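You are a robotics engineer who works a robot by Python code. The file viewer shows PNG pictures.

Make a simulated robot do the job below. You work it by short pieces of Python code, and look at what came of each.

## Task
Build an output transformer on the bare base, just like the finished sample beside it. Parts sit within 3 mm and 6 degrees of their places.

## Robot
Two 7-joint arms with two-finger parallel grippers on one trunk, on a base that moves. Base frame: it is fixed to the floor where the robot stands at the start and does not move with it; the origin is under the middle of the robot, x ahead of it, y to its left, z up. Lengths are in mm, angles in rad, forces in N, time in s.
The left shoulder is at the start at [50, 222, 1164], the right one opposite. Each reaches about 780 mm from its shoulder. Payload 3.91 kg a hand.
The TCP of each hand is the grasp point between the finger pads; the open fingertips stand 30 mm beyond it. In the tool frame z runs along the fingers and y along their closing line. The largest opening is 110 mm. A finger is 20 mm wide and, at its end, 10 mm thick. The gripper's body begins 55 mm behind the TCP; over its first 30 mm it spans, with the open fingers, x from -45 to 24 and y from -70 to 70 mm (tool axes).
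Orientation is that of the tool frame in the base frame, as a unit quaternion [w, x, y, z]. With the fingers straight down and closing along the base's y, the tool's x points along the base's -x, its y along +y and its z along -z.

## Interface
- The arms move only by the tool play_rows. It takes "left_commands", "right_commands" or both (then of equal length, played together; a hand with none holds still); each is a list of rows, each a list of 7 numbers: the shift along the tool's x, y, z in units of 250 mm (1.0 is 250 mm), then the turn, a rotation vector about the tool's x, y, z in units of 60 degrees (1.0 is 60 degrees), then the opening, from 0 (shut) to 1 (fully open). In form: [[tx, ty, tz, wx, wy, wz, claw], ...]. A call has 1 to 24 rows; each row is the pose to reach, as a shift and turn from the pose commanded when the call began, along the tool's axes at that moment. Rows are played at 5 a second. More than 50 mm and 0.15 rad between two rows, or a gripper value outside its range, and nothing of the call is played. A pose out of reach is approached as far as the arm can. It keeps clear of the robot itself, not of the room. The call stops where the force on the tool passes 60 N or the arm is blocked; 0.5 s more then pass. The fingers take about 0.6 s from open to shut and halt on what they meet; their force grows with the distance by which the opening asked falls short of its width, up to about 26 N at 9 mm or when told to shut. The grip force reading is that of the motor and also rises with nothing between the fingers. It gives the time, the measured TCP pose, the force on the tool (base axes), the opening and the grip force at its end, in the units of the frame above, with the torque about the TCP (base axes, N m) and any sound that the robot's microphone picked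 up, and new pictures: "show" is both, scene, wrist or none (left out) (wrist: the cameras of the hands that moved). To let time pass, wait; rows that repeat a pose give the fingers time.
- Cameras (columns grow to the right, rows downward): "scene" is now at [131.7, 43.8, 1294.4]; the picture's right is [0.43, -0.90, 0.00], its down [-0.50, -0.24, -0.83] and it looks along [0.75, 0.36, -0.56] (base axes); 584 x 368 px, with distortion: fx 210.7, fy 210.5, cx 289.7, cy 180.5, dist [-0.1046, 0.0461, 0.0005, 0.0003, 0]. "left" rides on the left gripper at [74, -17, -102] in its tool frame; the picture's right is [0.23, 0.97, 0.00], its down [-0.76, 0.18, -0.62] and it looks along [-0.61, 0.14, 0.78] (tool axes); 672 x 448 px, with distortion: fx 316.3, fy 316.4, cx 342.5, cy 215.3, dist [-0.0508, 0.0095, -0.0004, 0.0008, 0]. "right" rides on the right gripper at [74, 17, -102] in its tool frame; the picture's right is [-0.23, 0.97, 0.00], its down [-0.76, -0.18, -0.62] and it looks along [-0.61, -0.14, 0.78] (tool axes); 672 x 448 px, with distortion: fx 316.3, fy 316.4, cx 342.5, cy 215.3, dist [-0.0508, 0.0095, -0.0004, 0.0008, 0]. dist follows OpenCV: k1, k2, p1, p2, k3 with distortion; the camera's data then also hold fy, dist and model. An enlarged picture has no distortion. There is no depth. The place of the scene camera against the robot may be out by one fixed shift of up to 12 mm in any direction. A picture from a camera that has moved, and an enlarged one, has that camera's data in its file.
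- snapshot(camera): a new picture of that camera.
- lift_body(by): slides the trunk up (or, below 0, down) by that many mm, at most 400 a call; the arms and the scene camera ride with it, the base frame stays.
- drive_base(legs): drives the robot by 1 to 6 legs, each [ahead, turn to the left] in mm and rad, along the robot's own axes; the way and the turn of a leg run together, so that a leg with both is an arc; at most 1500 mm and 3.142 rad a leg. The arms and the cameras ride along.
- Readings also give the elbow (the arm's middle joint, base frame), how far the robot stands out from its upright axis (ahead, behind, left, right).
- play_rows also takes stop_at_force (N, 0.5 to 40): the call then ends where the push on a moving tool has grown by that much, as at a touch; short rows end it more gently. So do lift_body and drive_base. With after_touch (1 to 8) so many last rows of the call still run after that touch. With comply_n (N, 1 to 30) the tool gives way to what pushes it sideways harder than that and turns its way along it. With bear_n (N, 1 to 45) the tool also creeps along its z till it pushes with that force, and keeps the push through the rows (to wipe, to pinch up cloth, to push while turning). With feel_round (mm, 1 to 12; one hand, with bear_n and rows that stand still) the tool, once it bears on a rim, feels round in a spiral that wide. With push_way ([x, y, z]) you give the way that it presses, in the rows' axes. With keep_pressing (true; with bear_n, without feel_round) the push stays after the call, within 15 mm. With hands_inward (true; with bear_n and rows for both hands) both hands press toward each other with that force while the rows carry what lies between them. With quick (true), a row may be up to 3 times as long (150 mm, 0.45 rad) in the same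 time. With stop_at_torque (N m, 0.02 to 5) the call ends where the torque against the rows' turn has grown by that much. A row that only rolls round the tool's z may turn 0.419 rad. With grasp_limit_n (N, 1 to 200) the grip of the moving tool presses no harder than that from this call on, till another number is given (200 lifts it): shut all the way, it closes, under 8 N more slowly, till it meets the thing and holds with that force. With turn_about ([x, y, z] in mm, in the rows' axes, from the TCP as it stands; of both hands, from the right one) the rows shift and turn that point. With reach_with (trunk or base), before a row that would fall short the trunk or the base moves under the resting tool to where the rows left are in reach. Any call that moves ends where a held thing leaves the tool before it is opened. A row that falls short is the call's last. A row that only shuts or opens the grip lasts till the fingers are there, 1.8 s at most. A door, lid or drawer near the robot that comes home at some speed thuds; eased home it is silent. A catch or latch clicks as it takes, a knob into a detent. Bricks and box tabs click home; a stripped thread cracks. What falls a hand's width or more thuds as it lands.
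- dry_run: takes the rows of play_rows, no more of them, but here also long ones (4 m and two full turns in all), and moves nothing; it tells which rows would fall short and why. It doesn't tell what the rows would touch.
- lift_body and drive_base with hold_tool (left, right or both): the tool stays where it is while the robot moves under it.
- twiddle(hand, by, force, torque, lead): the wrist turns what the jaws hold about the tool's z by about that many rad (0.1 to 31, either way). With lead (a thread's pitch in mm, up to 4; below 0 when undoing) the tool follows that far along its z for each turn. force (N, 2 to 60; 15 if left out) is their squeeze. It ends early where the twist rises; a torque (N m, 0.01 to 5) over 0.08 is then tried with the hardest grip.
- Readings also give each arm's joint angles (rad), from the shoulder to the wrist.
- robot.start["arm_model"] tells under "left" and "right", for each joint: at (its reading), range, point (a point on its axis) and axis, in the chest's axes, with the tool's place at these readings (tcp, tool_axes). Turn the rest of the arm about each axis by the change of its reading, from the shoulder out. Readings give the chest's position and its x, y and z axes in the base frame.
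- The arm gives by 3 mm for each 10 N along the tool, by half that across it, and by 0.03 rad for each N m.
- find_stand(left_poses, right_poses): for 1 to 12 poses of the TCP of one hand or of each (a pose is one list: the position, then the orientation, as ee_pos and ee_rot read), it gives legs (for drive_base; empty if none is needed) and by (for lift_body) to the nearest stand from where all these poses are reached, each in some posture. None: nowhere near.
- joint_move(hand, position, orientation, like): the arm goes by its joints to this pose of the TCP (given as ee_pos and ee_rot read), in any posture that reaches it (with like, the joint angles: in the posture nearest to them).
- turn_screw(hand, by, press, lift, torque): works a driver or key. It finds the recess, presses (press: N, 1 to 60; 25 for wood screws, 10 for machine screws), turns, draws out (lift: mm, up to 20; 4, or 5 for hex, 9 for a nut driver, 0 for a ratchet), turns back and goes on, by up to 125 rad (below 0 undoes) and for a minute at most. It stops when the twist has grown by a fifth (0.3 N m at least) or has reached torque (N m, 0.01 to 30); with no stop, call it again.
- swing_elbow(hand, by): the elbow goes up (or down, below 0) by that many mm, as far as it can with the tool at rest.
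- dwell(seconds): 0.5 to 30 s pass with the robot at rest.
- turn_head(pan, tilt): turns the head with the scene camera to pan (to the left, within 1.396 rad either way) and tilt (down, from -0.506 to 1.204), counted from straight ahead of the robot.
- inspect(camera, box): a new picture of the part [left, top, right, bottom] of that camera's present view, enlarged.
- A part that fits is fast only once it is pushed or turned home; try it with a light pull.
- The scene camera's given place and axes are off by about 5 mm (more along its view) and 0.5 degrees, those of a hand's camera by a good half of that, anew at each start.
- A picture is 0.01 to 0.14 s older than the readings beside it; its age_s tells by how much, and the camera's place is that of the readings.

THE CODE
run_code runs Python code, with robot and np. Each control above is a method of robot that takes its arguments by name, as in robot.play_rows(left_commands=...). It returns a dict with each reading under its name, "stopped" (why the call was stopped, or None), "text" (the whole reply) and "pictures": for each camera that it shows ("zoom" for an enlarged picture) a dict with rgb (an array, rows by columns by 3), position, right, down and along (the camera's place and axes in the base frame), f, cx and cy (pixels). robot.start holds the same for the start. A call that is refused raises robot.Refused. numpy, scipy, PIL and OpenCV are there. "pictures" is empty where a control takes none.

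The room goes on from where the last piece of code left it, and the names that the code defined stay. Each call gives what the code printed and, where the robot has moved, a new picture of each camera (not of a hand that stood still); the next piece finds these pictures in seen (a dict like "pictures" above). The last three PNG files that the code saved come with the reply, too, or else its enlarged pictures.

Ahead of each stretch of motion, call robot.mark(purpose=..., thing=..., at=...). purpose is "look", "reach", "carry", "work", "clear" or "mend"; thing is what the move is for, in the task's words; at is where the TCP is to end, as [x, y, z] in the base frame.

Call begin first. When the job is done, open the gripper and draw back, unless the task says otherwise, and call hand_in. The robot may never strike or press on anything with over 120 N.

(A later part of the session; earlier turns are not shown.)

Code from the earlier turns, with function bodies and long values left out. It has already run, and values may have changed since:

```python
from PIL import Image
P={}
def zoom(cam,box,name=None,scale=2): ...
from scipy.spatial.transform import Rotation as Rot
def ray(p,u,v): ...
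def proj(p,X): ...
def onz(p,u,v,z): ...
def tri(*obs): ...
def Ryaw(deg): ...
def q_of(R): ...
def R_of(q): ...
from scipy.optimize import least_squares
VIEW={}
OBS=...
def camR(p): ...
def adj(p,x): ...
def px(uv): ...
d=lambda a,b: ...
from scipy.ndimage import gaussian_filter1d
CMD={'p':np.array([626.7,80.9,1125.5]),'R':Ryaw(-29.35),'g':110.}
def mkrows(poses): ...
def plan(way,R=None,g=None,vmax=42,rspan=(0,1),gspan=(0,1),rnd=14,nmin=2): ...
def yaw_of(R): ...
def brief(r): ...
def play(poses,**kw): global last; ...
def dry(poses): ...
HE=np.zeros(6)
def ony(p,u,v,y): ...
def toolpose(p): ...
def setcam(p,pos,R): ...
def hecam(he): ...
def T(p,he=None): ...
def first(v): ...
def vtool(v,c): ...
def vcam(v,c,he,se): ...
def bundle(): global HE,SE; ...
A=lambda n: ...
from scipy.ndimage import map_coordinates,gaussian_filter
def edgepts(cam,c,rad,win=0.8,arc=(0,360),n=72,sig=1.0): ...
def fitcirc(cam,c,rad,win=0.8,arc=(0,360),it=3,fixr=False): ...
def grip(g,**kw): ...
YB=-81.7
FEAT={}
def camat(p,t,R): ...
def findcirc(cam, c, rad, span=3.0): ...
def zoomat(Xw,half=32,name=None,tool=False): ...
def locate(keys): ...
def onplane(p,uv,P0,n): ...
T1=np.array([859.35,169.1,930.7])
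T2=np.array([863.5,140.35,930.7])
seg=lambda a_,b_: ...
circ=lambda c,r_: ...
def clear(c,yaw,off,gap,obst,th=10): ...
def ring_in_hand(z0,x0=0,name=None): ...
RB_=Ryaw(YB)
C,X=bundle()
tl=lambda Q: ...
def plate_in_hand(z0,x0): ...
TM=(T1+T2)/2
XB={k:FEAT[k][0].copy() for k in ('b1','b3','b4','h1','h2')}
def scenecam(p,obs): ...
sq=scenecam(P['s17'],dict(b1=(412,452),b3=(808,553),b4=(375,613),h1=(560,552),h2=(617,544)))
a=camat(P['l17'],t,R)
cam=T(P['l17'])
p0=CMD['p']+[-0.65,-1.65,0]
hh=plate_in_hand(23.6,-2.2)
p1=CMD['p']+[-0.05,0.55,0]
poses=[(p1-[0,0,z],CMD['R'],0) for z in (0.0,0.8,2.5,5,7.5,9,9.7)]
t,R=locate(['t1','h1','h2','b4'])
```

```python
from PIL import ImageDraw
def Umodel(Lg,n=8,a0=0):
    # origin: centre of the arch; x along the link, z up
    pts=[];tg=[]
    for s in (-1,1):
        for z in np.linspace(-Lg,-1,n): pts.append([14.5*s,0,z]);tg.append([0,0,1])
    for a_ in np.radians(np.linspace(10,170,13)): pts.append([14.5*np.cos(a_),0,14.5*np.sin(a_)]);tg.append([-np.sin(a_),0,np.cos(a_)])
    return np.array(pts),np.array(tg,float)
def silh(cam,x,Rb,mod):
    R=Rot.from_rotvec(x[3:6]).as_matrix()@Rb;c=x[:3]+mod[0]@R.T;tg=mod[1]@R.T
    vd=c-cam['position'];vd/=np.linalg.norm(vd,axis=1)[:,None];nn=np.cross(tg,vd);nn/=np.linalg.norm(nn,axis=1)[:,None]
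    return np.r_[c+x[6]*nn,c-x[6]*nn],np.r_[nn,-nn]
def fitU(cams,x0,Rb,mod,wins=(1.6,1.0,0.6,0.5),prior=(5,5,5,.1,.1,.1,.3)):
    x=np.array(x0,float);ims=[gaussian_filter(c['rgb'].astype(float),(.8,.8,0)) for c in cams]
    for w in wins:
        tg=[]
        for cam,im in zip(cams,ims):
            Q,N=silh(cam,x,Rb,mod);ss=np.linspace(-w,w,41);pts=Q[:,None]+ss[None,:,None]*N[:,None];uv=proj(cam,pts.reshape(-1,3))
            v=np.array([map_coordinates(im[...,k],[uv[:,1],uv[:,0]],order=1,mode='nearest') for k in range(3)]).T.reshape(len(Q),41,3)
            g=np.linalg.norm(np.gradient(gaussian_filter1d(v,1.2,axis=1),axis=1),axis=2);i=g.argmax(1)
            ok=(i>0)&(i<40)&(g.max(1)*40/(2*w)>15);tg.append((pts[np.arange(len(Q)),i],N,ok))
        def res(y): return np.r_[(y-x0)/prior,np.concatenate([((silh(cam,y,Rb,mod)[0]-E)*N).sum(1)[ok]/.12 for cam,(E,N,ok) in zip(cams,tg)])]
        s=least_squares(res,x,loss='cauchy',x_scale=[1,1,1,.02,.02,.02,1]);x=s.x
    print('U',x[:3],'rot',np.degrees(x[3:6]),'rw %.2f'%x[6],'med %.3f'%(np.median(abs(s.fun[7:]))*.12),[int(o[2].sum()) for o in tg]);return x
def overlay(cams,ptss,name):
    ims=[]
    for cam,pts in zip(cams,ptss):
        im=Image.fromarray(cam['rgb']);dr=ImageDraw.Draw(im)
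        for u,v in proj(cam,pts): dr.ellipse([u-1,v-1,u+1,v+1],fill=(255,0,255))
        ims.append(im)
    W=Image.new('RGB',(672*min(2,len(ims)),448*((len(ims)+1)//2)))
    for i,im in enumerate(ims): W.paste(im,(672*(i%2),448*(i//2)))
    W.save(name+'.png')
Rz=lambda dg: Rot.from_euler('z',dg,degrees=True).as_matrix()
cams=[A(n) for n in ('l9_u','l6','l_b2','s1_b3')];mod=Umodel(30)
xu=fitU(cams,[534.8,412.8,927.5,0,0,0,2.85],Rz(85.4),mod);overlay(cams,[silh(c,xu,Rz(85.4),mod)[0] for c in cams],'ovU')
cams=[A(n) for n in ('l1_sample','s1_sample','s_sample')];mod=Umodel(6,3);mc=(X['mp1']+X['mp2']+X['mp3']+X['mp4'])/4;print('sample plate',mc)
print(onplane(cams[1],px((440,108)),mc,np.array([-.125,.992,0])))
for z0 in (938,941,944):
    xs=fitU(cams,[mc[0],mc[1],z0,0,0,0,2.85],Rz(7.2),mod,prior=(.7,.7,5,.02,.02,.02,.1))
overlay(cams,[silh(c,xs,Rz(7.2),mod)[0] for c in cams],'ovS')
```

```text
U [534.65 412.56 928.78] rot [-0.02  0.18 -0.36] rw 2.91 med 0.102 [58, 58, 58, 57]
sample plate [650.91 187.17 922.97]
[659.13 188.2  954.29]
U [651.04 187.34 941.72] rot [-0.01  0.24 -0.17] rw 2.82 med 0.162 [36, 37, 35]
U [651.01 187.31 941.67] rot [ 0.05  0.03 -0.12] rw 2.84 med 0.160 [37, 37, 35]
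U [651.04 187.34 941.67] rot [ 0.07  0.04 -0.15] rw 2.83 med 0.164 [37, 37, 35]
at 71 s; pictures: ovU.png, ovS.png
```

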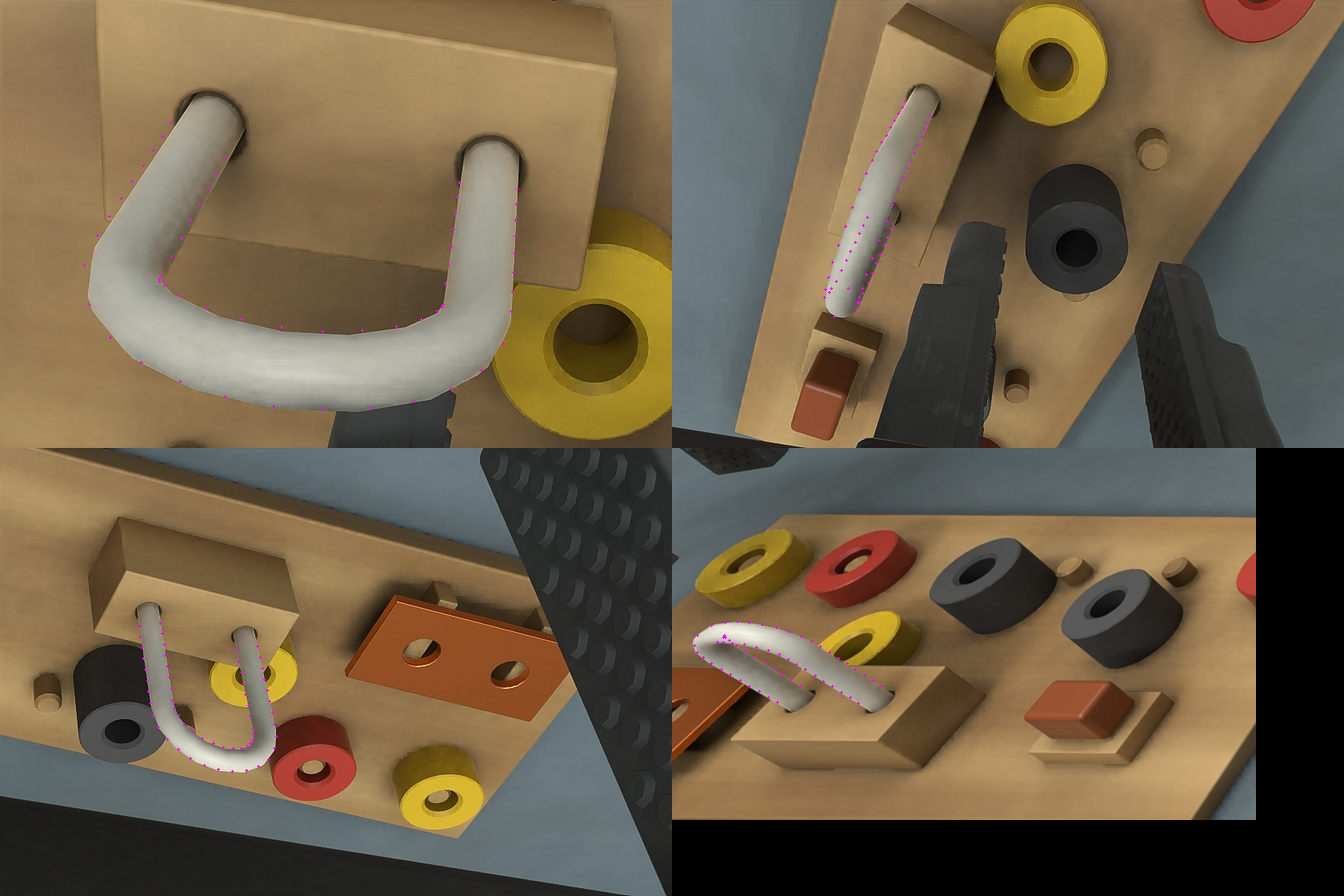

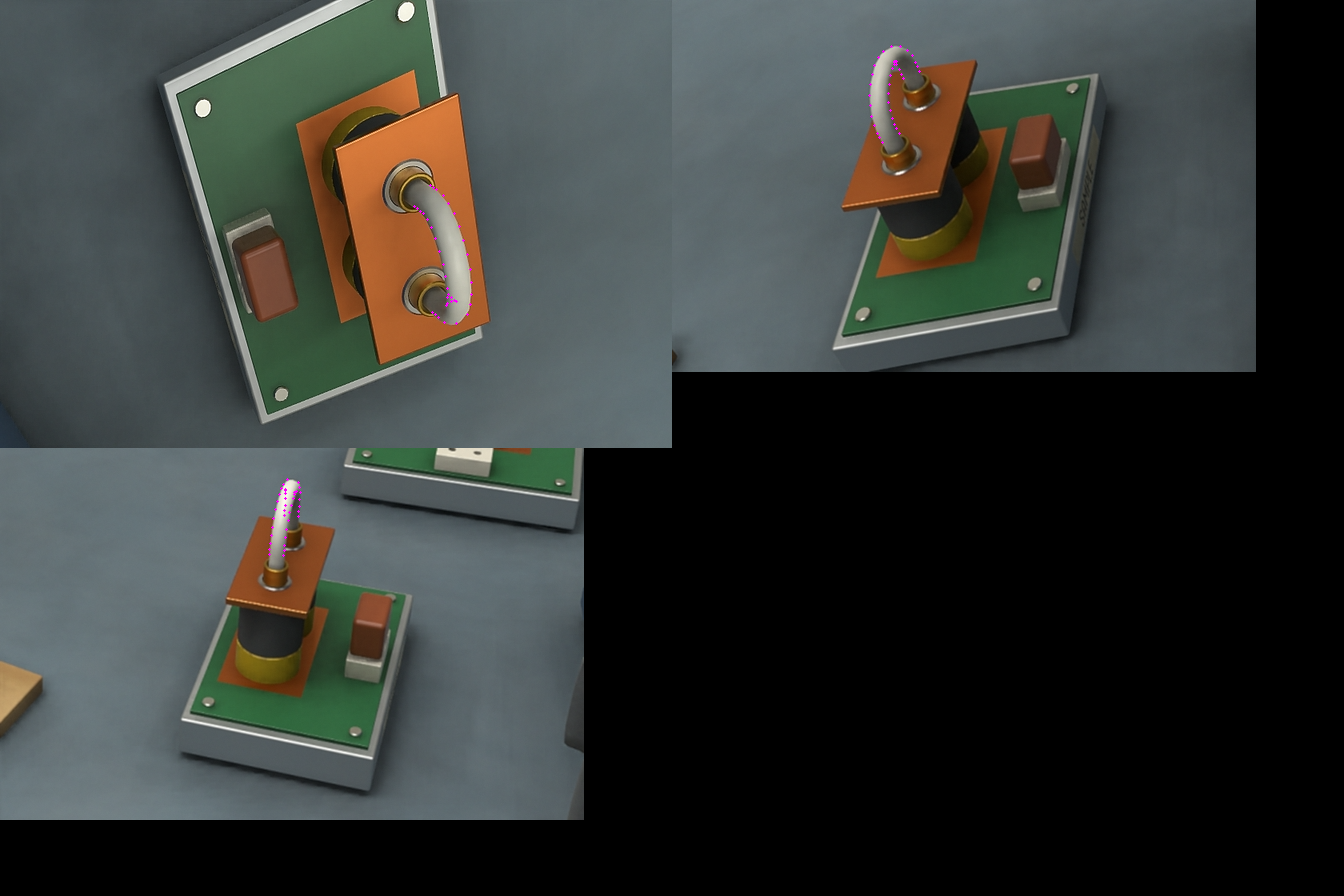

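```python
pc=CMD['p']+[0.2,0.1,-1.0]
r=play([(pc,CMD['R'],0)])
robot.mark(purpose='clear',thing='top plate',at=[861,157,985])
r=grip(39)
r=play(plan([CMD['p']+[0,0,38]],vmax=30))
p=zoom('scene',[185,165,240,220],'s19',1)
Ru=Ryaw(-94.8);UC=np.array([534.65,412.7,928.6]);gu=UC-Ru@[8,0,23];OFF=np.array([0.8,-1.5,0])
robot.mark(purpose='reach',thing='white U link',at=gu.tolist())
r=play(plan([[790,250,1025],[590,385,1030],gu+OFF+[0,0,62],gu+OFF+[0,0,34]],Ru,g=20,rspan=(0.2,0.85),gspan=(0.25,0.8),rnd=12))
p=zoom('left',[250,20,450,230],'l19')
```

```text
t 71.1 stop None pos [859.9, 156.7, 944.5] cmd [862.36 155.49 946.5 ] yaw -81.56 tilt [0. 0.] F [0.1, 0.8, 1.6] T [-0.02, 0.0, 0.0] gap 31.5 grip 18.1
  > left joints allow a turn about the tool's z of: [2.094, -3.84]
t 71.6 stop None pos [859.8, 156.6, 944.4] cmd [862.36 155.49 946.5 ] yaw -81.56 tilt [0. 0.] F [-0.5, 0.3, -0.1] T [0.02, -0.02, 0.02] gap 38.5 grip 0.1
  > left joints allow a turn about the tool's z of: [2.094, -3.84]
t 72.5 stop None pos [859.8, 157.7, 983.7] cmd [862.36 155.49 984.5 ] yaw -81.56 tilt [0. 0.] F [0.7, -0.1, 0.0] T [0.01, -0.03, -0.03] gap 38.5 grip 0.0
  > left joints allow a turn about the tool's z of: [2.094, -3.84]
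t 75.7 stop None pos [534.2, 404.1, 985.6] cmd [534.78 403.23 985.6 ] yaw -94.78 tilt [ 0.32 -0.01] F [1.0, 0.6, 0.5] T [0.0, -0.01, 0.01] gap 20.8 grip 0.1
  > left joints allow a turn about the tool's z of: [1.396, -4.538]
at 76 s; pictures: scene, left, s19.png, l19.png
```

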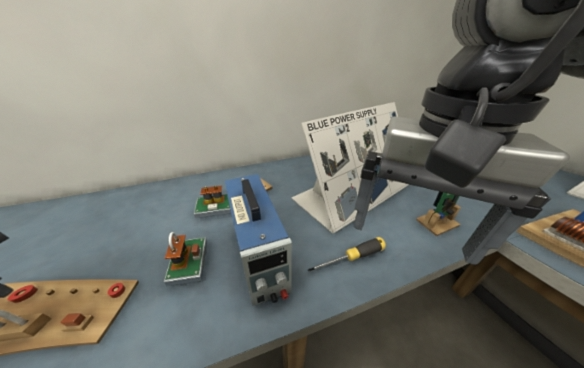

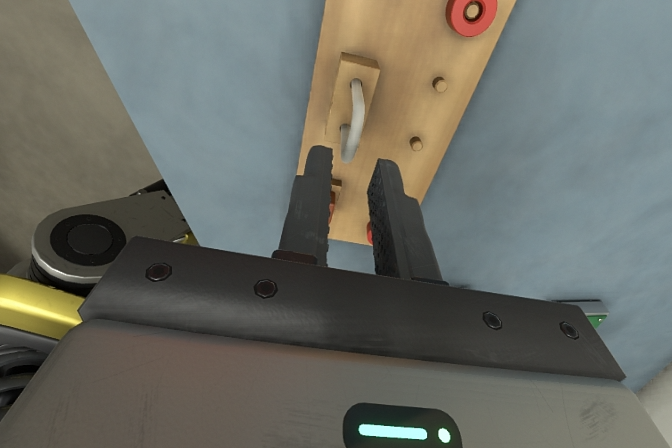

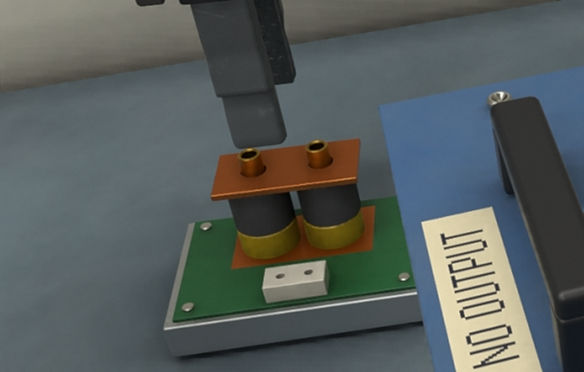

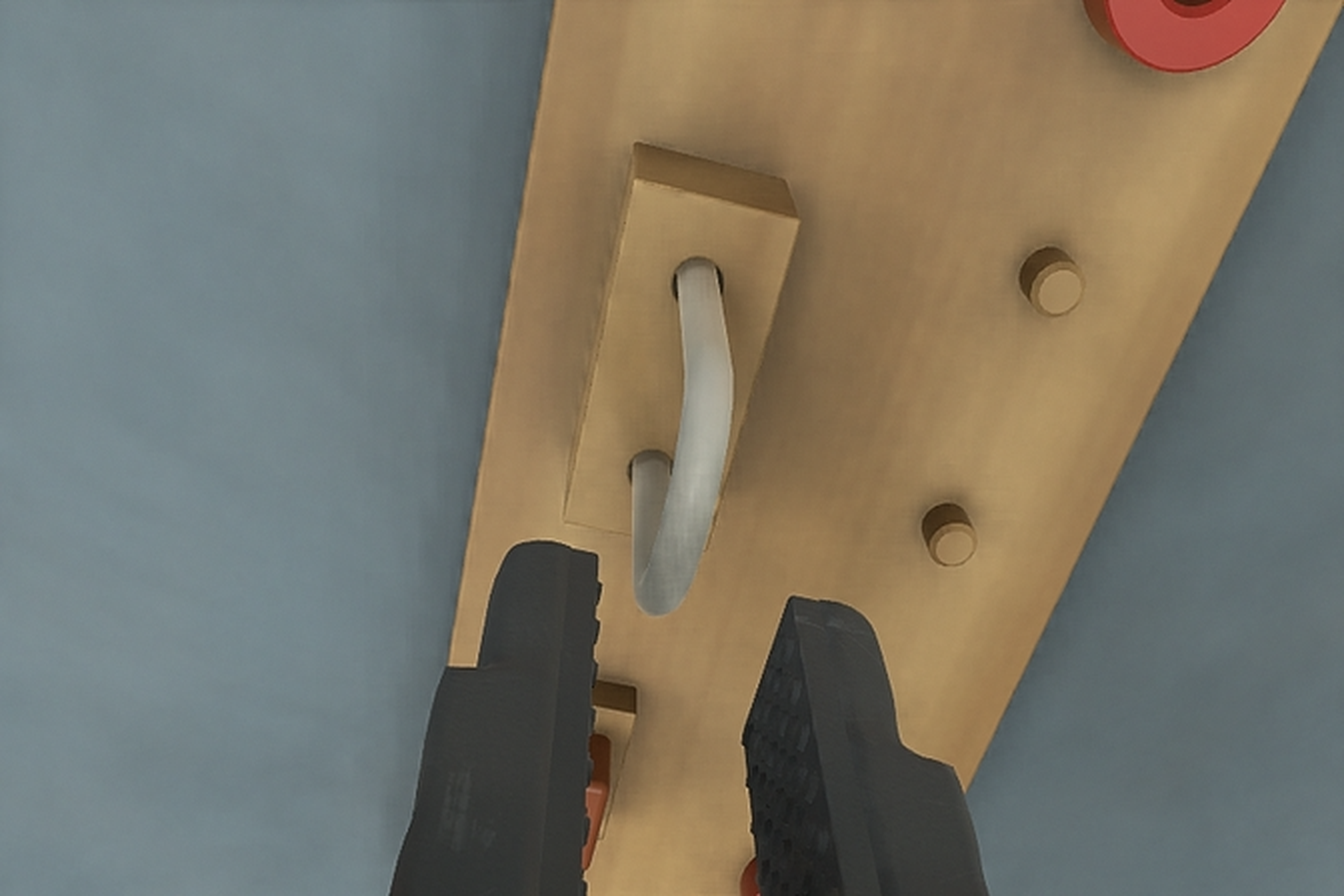

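```python
VIEW['l19']='L19';OBS['l19']=dict(ub3=(634,177),ub4=(800,219),ub1=(563,521),peg2=(951,545),peg3=(1056,291))
OBS['l6']['peg3']=(963,313);OBS['l9']['peg3']=(614,602);OBS['l12']['peg3']=(1319,531)
C,X=bundle()
t,R=vtool('L19',C['L19']);print('tool',t,yaw_of(R),np.degrees(R[:2,2]),'minus cmd',t-CMD['p'])
cams=[A(n) for n in ('l9_u','l6','l19','l_b2','s1_b3')];mod=Umodel(30)
xu=fitU(cams,xu,Rz(85.4),mod);print('U in tool',R.T@(xu[:3]-t))
dlt=xu[:3]-R@[8,0,23]-t;print(dlt)
assert np.linalg.norm(dlt[:2])<4
r=play(plan([CMD['p']+[dlt[0],dlt[1]-.3,-10],CMD['p']+dlt+[0,-.3,0]],vmax=12,rnd=4))
p=zoom('left',[250,20,450,230],'l20')
p=zoom('scene',[0,270,60,345],'s20')
```

```text
res s1_b3 ub1 [ 1.06 -2.81]
HE [ 1.63 -4.5  -1.64] [-0.03  0.02 -0.02] SE [1.06 1.67 1.84] [0.25 0.38 0.35] [0.08 0.52]
tool [534.61 404.   985.57] -94.89746995139451 [ 0.43 -0.06] minus cmd [-0.17  0.77 -0.03]
U [534.65 412.6  928.9 ] rot [ 0.33 -0.05 -0.2 ] rw 2.89 med 0.115 [58, 56, 54, 58, 57]
U in tool [ 8.59 -1.12 56.66]
[ -0.82   0.65 -33.67]
t 77.1 stop None pos [532.9, 406.4, 951.6] cmd [533.97 403.57 951.93] yaw -94.78 tilt [ 0.32 -0.01] F [-0.7, 0.5, 0.9] T [-0.01, 0.01, -0.01] gap 20.8 grip 0.0
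  > left joints allow a turn about the tool's z of: [1.396, -4.538]
at 77 s; pictures: scene, left, l20.png, s20.png
```

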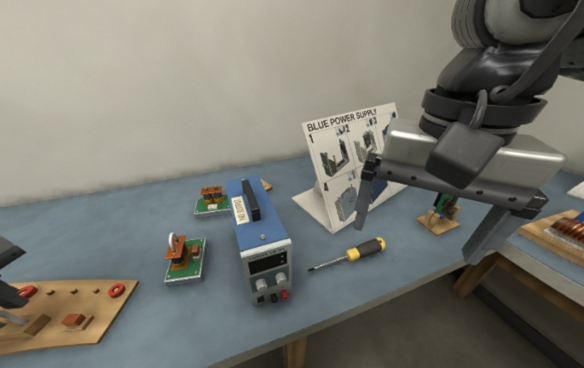

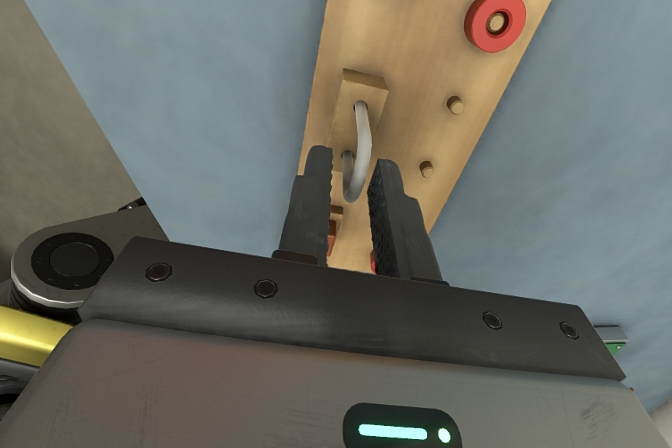

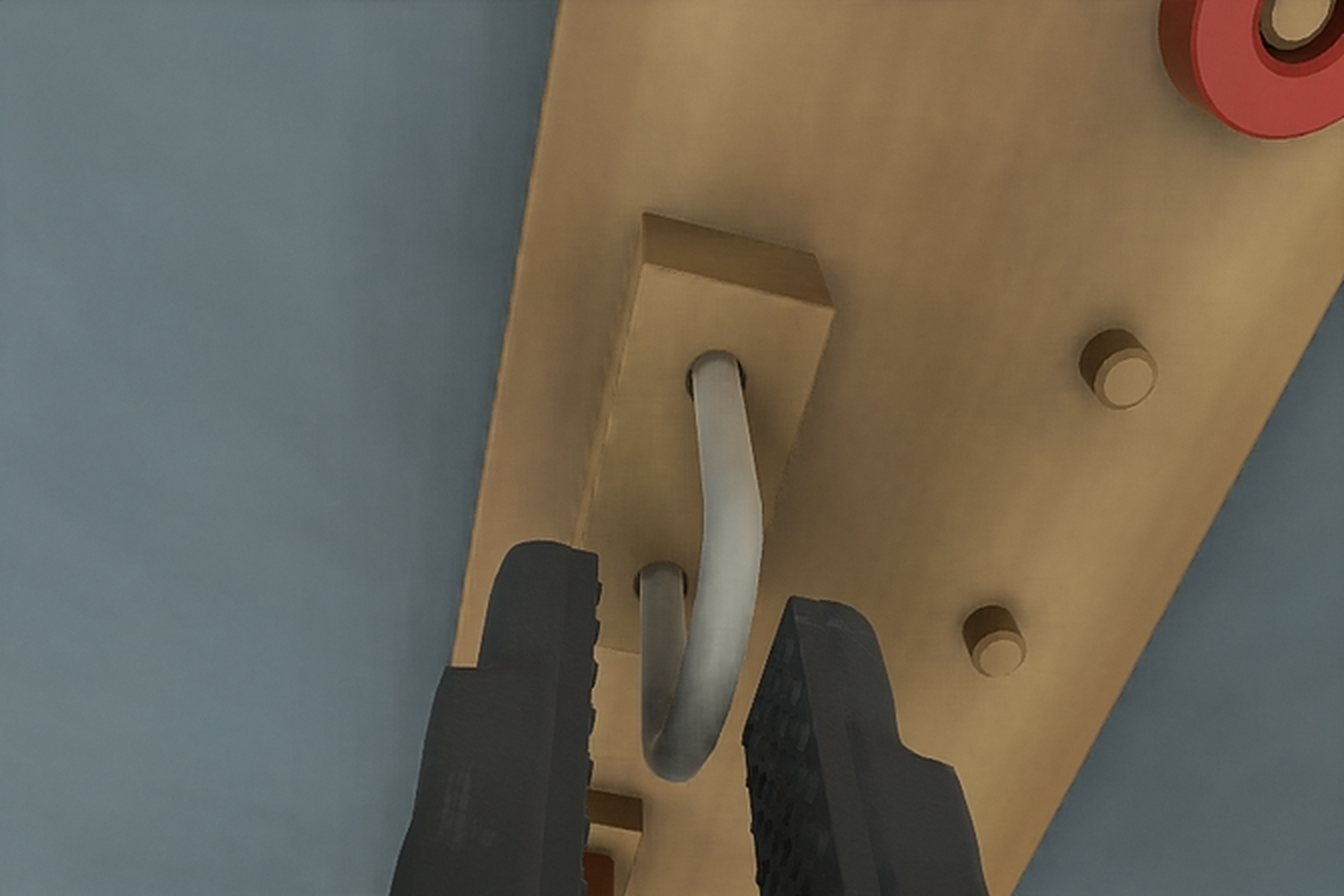

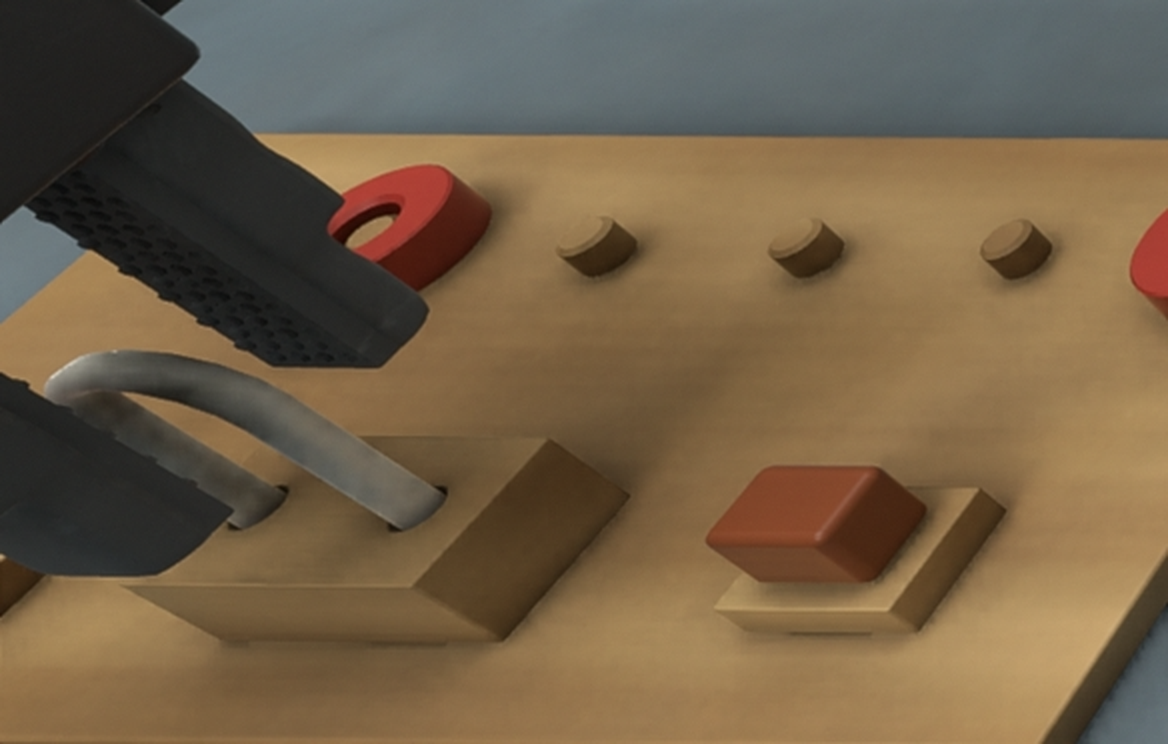

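```python
VIEW['l20']='L20';OBS['l20']=dict(ub3=(643,261),ub4=(834,309),peg2=(998,656),peg3=(1127,382))
C,X=bundle()
t,R=vtool('L20',C['L20']);print('tool',t,yaw_of(R),np.degrees(R[:2,2]),'minus cmd',t-CMD['p'])
cams=[A(n) for n in ('l9_u','l6','l19','l20','l_b2','s1_b3')]
xu=fitU(cams,xu,Rz(85.4),mod);ut=R.T@(xu[:3]-t);print('U in tool',ut)
assert abs(ut[1])<0.7
r=grip(0,grasp_limit_n=26)
RUT=np.diag([1.,-1,-1])
p=zoom('left',[290,70,420,215],'l21',1);cam=T(p)
xt=fitU([cam],[*ut,0,0,0,2.87],RUT,mod,wins=(1,.6,.5),prior=(.5,1,.5,.02,.005,.02,.05));overlay([cam],[silh(cam,xt,RUT,mod)[0]],'l21')
```

```text
res s1_b3 ub1 [ 1.08 -2.82]
HE [ 1.67 -4.53 -1.73] [-0.04  0.03 -0.03] SE [1.01 1.76 1.69] [0.25 0.38 0.35] [0.09 0.55]
tool [533.61 405.42 951.14] -94.91781300879464 [ 0.19 -0.01] minus cmd [-0.36  1.84 -0.79]
U [534.56 412.69 928.89] rot [ 0.28 -0.09 -0.22] rw 2.88 med 0.127 [58, 57, 54, 54, 58, 57]
U in tool [ 7.33  0.25 22.25]
t 77.7 stop None pos [532.8, 406.3, 951.7] cmd [533.97 403.57 951.93] yaw -94.78 tilt [ 0.32 -0.01] F [0.0, -0.4, 0.3] T [0.01, 0.01, 0.01] gap 5.2 grip 26.5
  > left joints allow a turn about the tool's z of: [1.396, -4.538]
U [ 8.49 -0.05 22.46] rot [-0.19  0.12 -0.27] rw 2.86 med 0.062 [55]
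at 78 s; pictures: scene, left, l21.png
```

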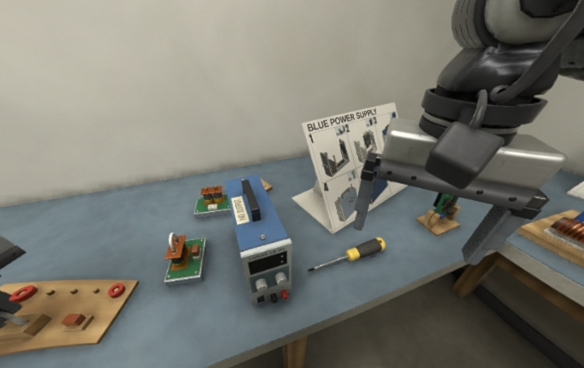

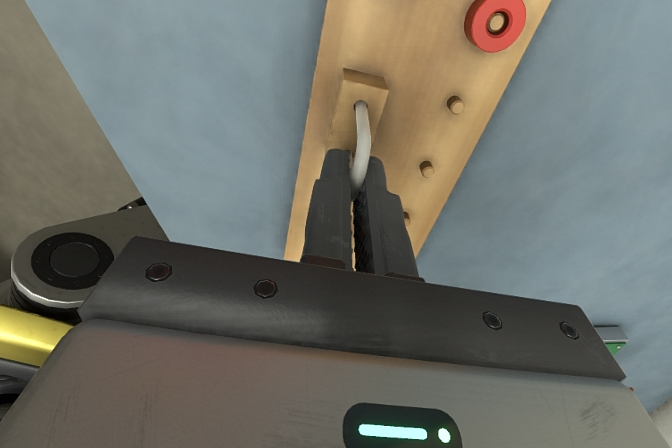

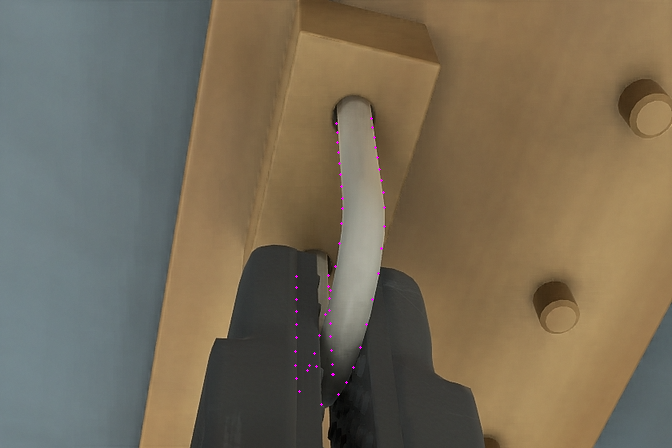

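```python
held=np.array([7.4,0,82.6])
robot.mark(purpose='carry',thing='white U link into the tubes',at=[862.5,147.4,964])
pc=CMD['p'].copy()
r=play([(pc+[0,0,z],CMD['R'],0) for z in (2,6,11,17,24,32,42)])
goal=TM+[0,0,6]-RB_@held+[1.6,-1.4,0]
r=play(plan([pc+[4,-2,68],[620,370,1062],[835,180,1062],goal+[0,0,20],goal],RB_,rspan=(0.1,0.85),rnd=10,vmax=34))
t,R=locate(['h1','h2','b1','b3'])
p=zoom('left',[290,55,420,200],'l22',2)
p=zoom('scene',[185,150,240,220],'s22',2)
p=zoom('scene',[196,170,224,196],'s22z',2)
```

```text
t 79.5 stop None pos [532.3, 404.7, 995.8] cmd [533.97 403.57 993.93] yaw -94.78 tilt [ 0.32 -0.01] F [-1.0, 0.1, -0.2] T [-0.04, 0.0, -0.01] gap 5.2 grip 25.6
  > left joints allow a turn about the tool's z of: [1.396, -4.538]
t 83.4 stop None pos [863.1, 147.1, 1018.8] cmd [ 864.09  146.   1019.3 ] yaw -81.56 tilt [-0.06 -0.25] F [0.1, -0.9, 0.0] T [0.03, 0.03, -0.01] gap 5.2 grip 25.9
  > left joints allow a turn about the tool's z of: [2.094, -3.84]
  h1 [ 0.5  -0.17  0.  ] (np.float64(1.823), 0.023, 72);  h2 [ 0.52 -0.17  0.  ] (np.float64(1.838), 0.023, 72);  b1 [ 0.41 -0.29  0.  ] (np.float64(2.178), 0.022, 72);  b3 [ 0.65 -0.14  0.  ] (np.float64(2.172), 0.019, 72);
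 located [ 862.63  147.34 1019.25] yaw -81.61 tilt [-0.09 -0.22] res mm [-0.04  0.03 -0.02  0.01  0.   -0.03  0.08 -0.02] minus cmd [-1.46  1.34 -0.05]
at 83 s; pictures: scene, left, l22.png, s22.png, s22z.png
```

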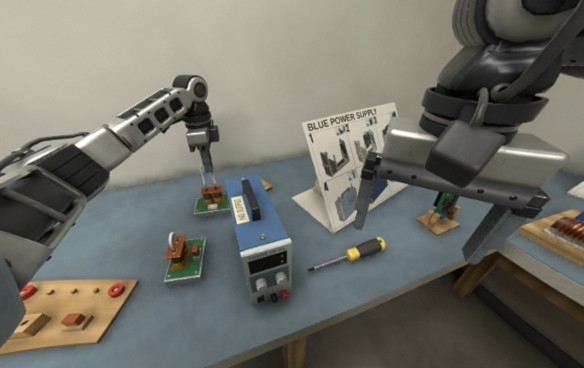

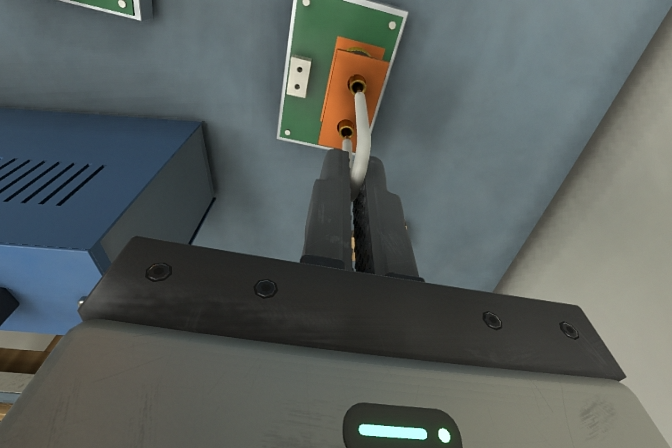

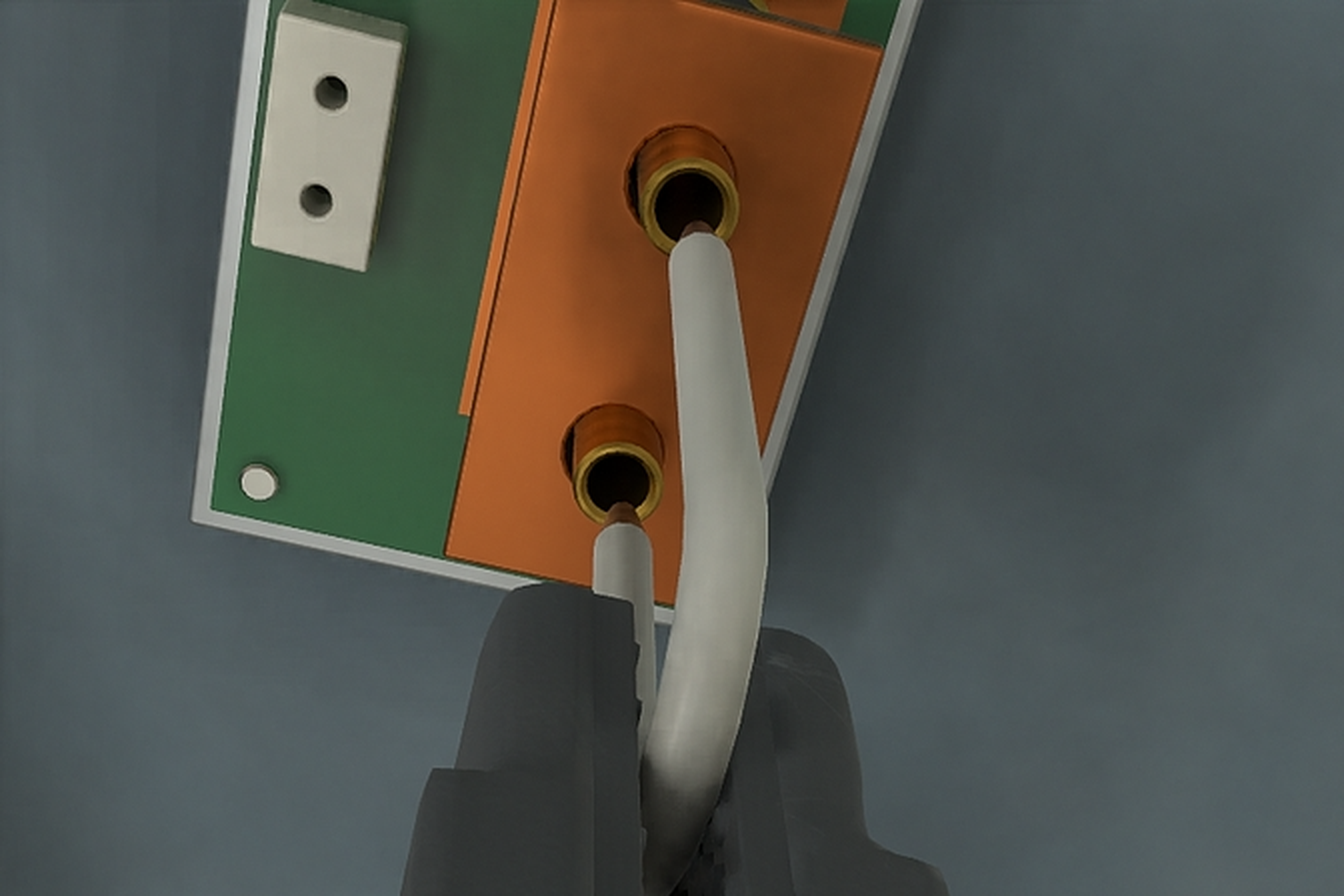

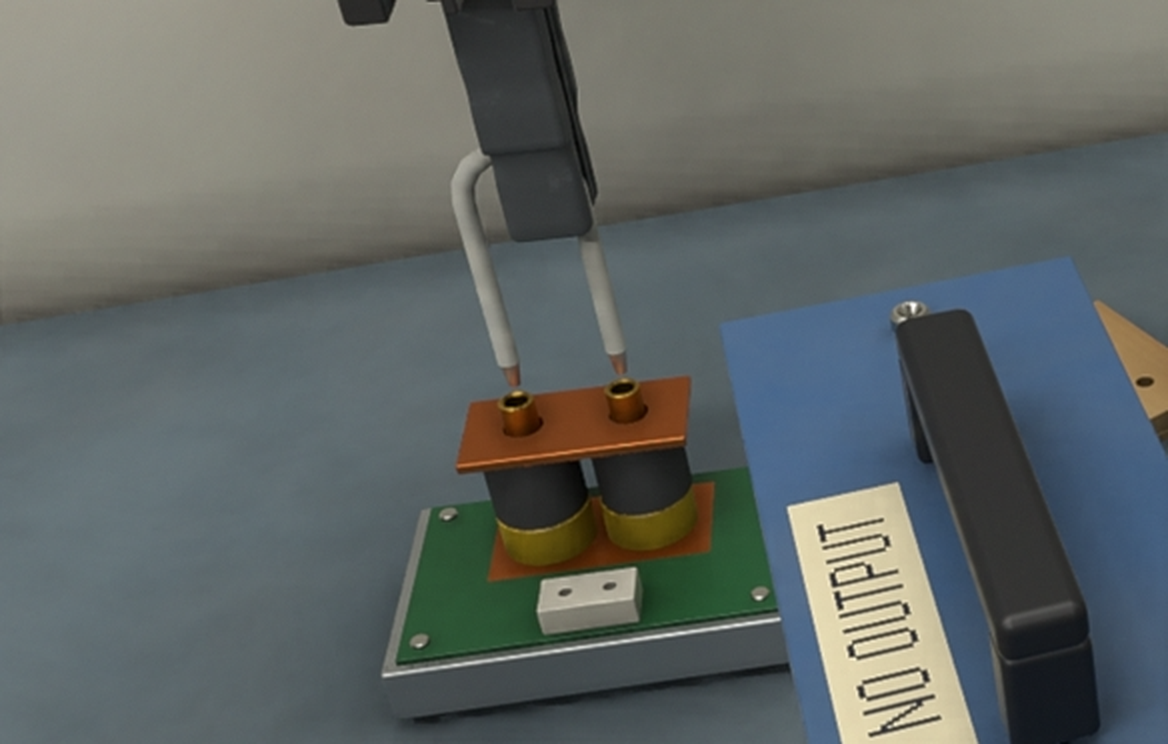

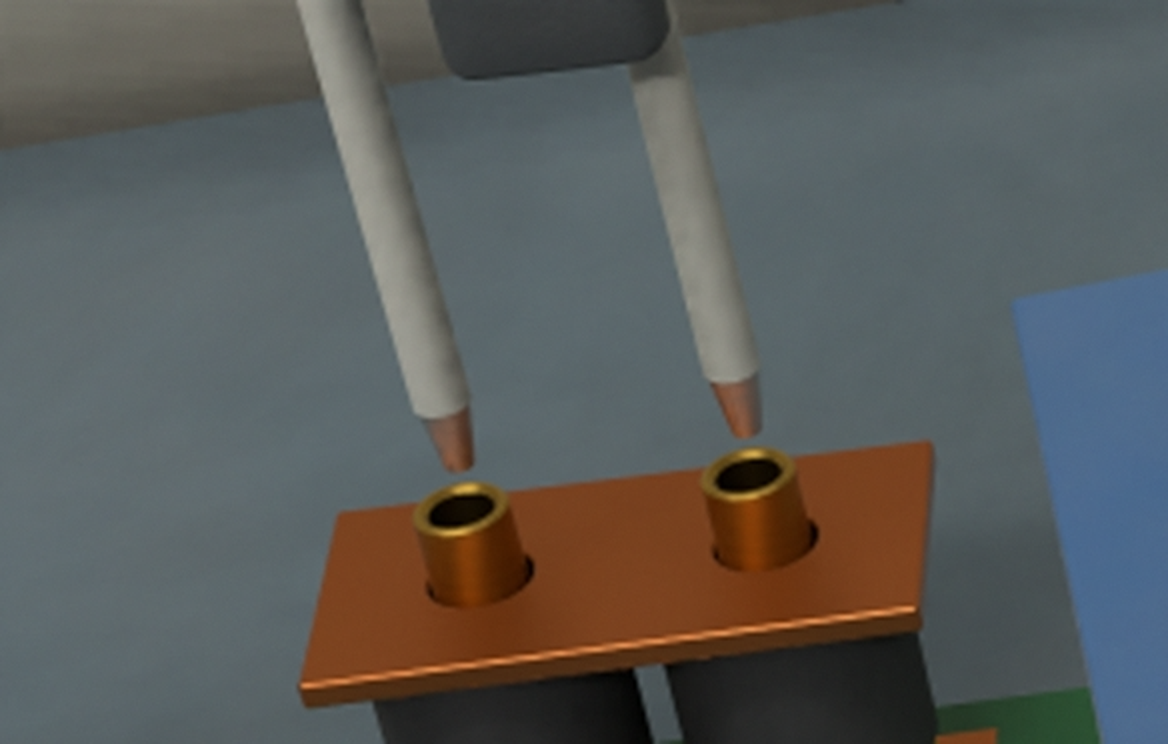

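```python
XB['t1']=T1;XB['t2']=T2
sq=scenecam(P['s22'],dict(b1=(448,514),b3=(760,593),b4=(420,640),h1=(565,592),h2=(609,586),t1=(516,401),t2=(622,388)))
sz=setcam(P['s22z'],sq['position'],camR(sq));a=camat(P['l22'],t,R)
tb=[tri((a,*px(u1)),(sz,*px(u2))) for u1,u2 in (((690,206),(461,510)),((618,484),(748,474)))]
tp=[tri((a,*px(u1)),(sz,*px(u2))) for u1,u2 in (((697,234),(459,463)),((622,513),(747,429)))]
for b_,p_ in zip(tb,tp): print('tube',*b_,'tip',*p_,'miss',p_[0]-b_[0],'tip in tool',R.T@(p_[0]-t))
mod2=Umodel(50,12);x0=[*(t+R@[7.4,0,22.4]),0,0,0,2.86]
keep=(mod2[0][:,0]>5)|(mod2[0][:,2]<-22);mod2=(mod2[0][keep],mod2[1][keep])
xw=fitU([a,sq,sz],x0,Rz(98.3),mod2,wins=(1.2,.8,.5),prior=(1,1,.5,.02,.02,.02,.05));overlay([a,sq,sz],[silh(c,xw,Rz(98.3),mod2)[0] for c in (a,sq,sz)],'ov')
print('arch centre miss',xw[:3]-TM)
```

```text
scene res [-0.35 -0.26  0.08 -0.1  -0.03  0.14 -0.04  0.01  0.26 -0.02 -0.05  0.09
  0.18  0.13]
tube [859.31 169.25 930.33] [0.14 0.14] tip [860.15 168.52 935.72] [0.17 0.17] miss [ 0.84 -0.74  5.39] tip in tool [21.61  0.81 83.45]
tube [863.43 140.45 930.54] [0.07 0.07] tip [864.14 139.74 935.77] [0.12 0.12] miss [ 0.71 -0.71  5.23] tip in tool [-7.44  0.57 83.51]
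U [861.76 154.24 995.85] rot [-0.2  -0.43 -0.24] rw 2.90 med 0.046 [44, 42, 44]
arch centre miss [ 0.34 -0.49 65.15]
at 83 s; pictures: ov.png
```

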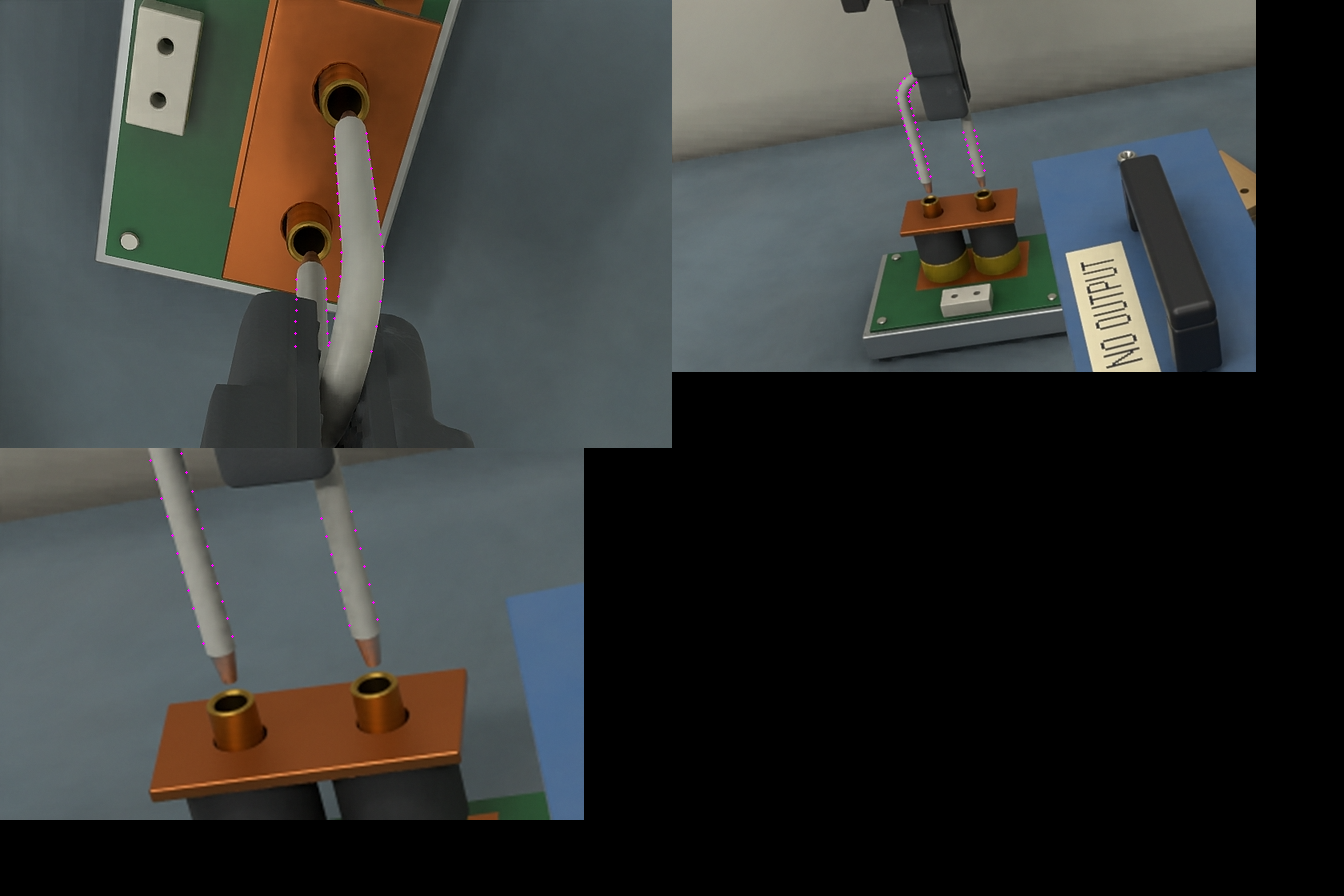

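```python
p0=CMD['p'].copy()
poses=[(p0+[-0.72+0.3*z/55,0.62-0.3*z/55,-z],CMD['R'],0) for z in (1.5,4,7,10,13,17,22,27,32,37,42,47,51,53.5,54.6)]
r=play(poses,stop_at_force=7)
t,R=locate(['h1','h2','b1','b4'])
print('arch centre z',t[2]-23.4)
p=zoom('left',[270,70,440,230],'l23',1)
p=zoom('scene',[185,165,240,220],'s23',2)
```

```text
t 86.7 stop None pos [862.5, 147.2, 964.0] cmd [863.67 146.32 964.7 ] yaw -81.72 tilt [-0.16 -0.01] F [0.4, 0.1, 0.6] T [0.03, 0.0, 0.02] gap 5.2 grip 26.1
  > left joints allow a turn about the tool's z of: [2.094, -4.014]
  h1 [0.31 0.01 0.  ] (np.float64(1.832), 0.023, 72);  h2 [0.28 0.09 0.  ] (np.float64(1.828), 0.025, 72);  b1 [ 0.17 -0.05  0.  ] (np.float64(2.402), 0.047, 72);  b4 [0.33 0.02 0.  ] (np.float64(2.171), 0.022, 72);
 located [862.21 147.26 964.37] yaw -81.72 tilt [-0.16 -0.  ] res mm [ 0.02 -0.05 -0.01  0.01 -0.03 -0.    0.02  0.04] minus cmd [-1.46  0.94 -0.33]
arch centre z 940.9665950839238
at 87 s; pictures: scene, left, l23.png, s23.png
```

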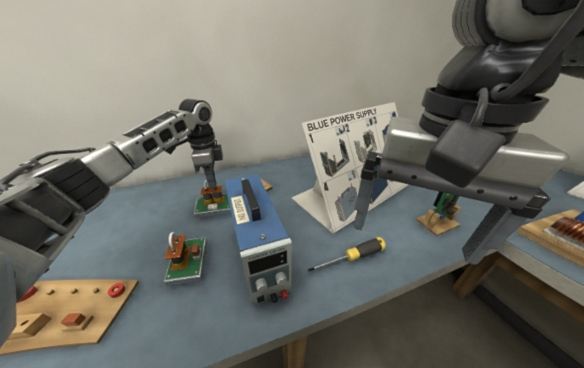

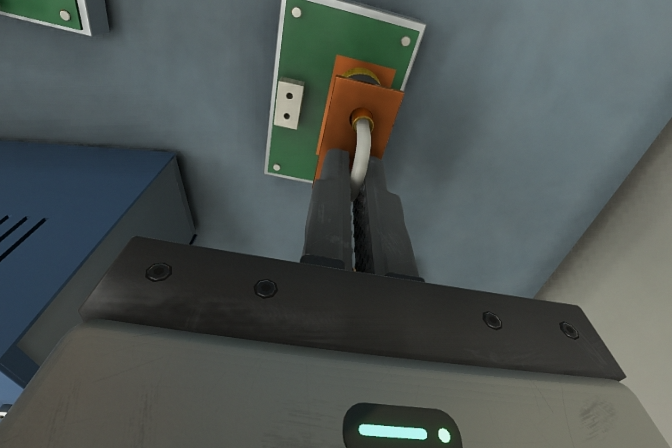

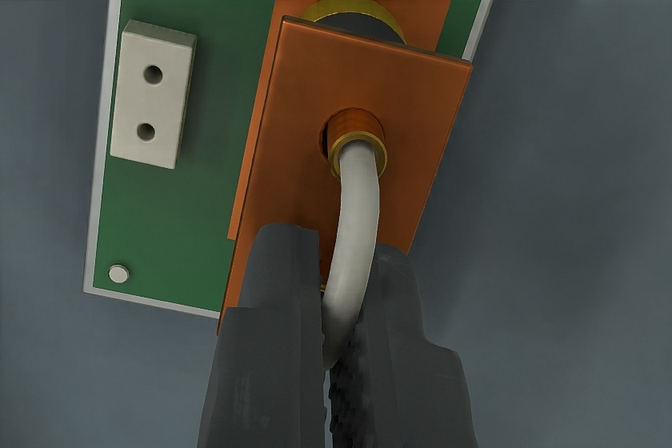

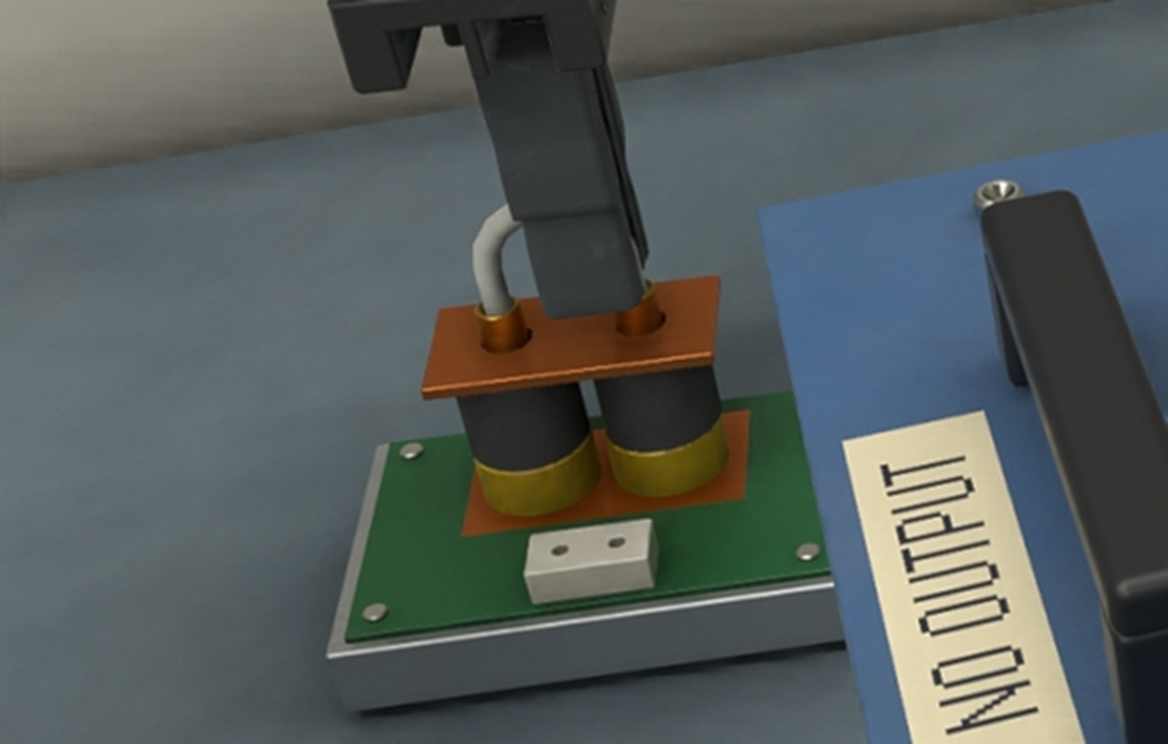

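```python
robot.mark(purpose='work',thing='white U link home in the tubes',at=[862.2,147.3,963])
p0=CMD['p'].copy()
r=play([(p0-[0,0,z],CMD['R'],0) for z in (0.8,1.6)],stop_at_force=8)
t,R=locate(['h1','h2','b1','b4'])
p=zoom('scene',[185,165,240,220],'s23',1)
```

```text
t 87.3 stop None pos [862.4, 147.1, 964.0] cmd [863.67 146.32 963.1 ] yaw -81.65 tilt [-0.07 -0.09] F [-0.5, 0.0, 4.0] T [0.09, 0.02, 0.03] gap 5.2 grip 26.1
  > left joints allow a turn about the tool's z of: [2.094, -4.014]
  h1 [ 0.32 -0.21  0.  ] (np.float64(1.829), 0.023, 72);  h2 [ 0.31 -0.16  0.  ] (np.float64(1.835), 0.025, 72);  b1 [ 0.11 -0.24  0.  ] (np.float64(2.402), 0.046, 72);  b4 [ 0.31 -0.23  0.  ] (np.float64(2.171), 0.022, 72);
 located [862.09 147.36 964.4 ] yaw -81.69 tilt [-0.06 -0.07] res mm [ 0.01 -0.03  0.01 -0.01 -0.05  0.01  0.02  0.04] minus cmd [-1.58  1.04  1.3 ]
at 87 s; pictures: scene, s23.png
```

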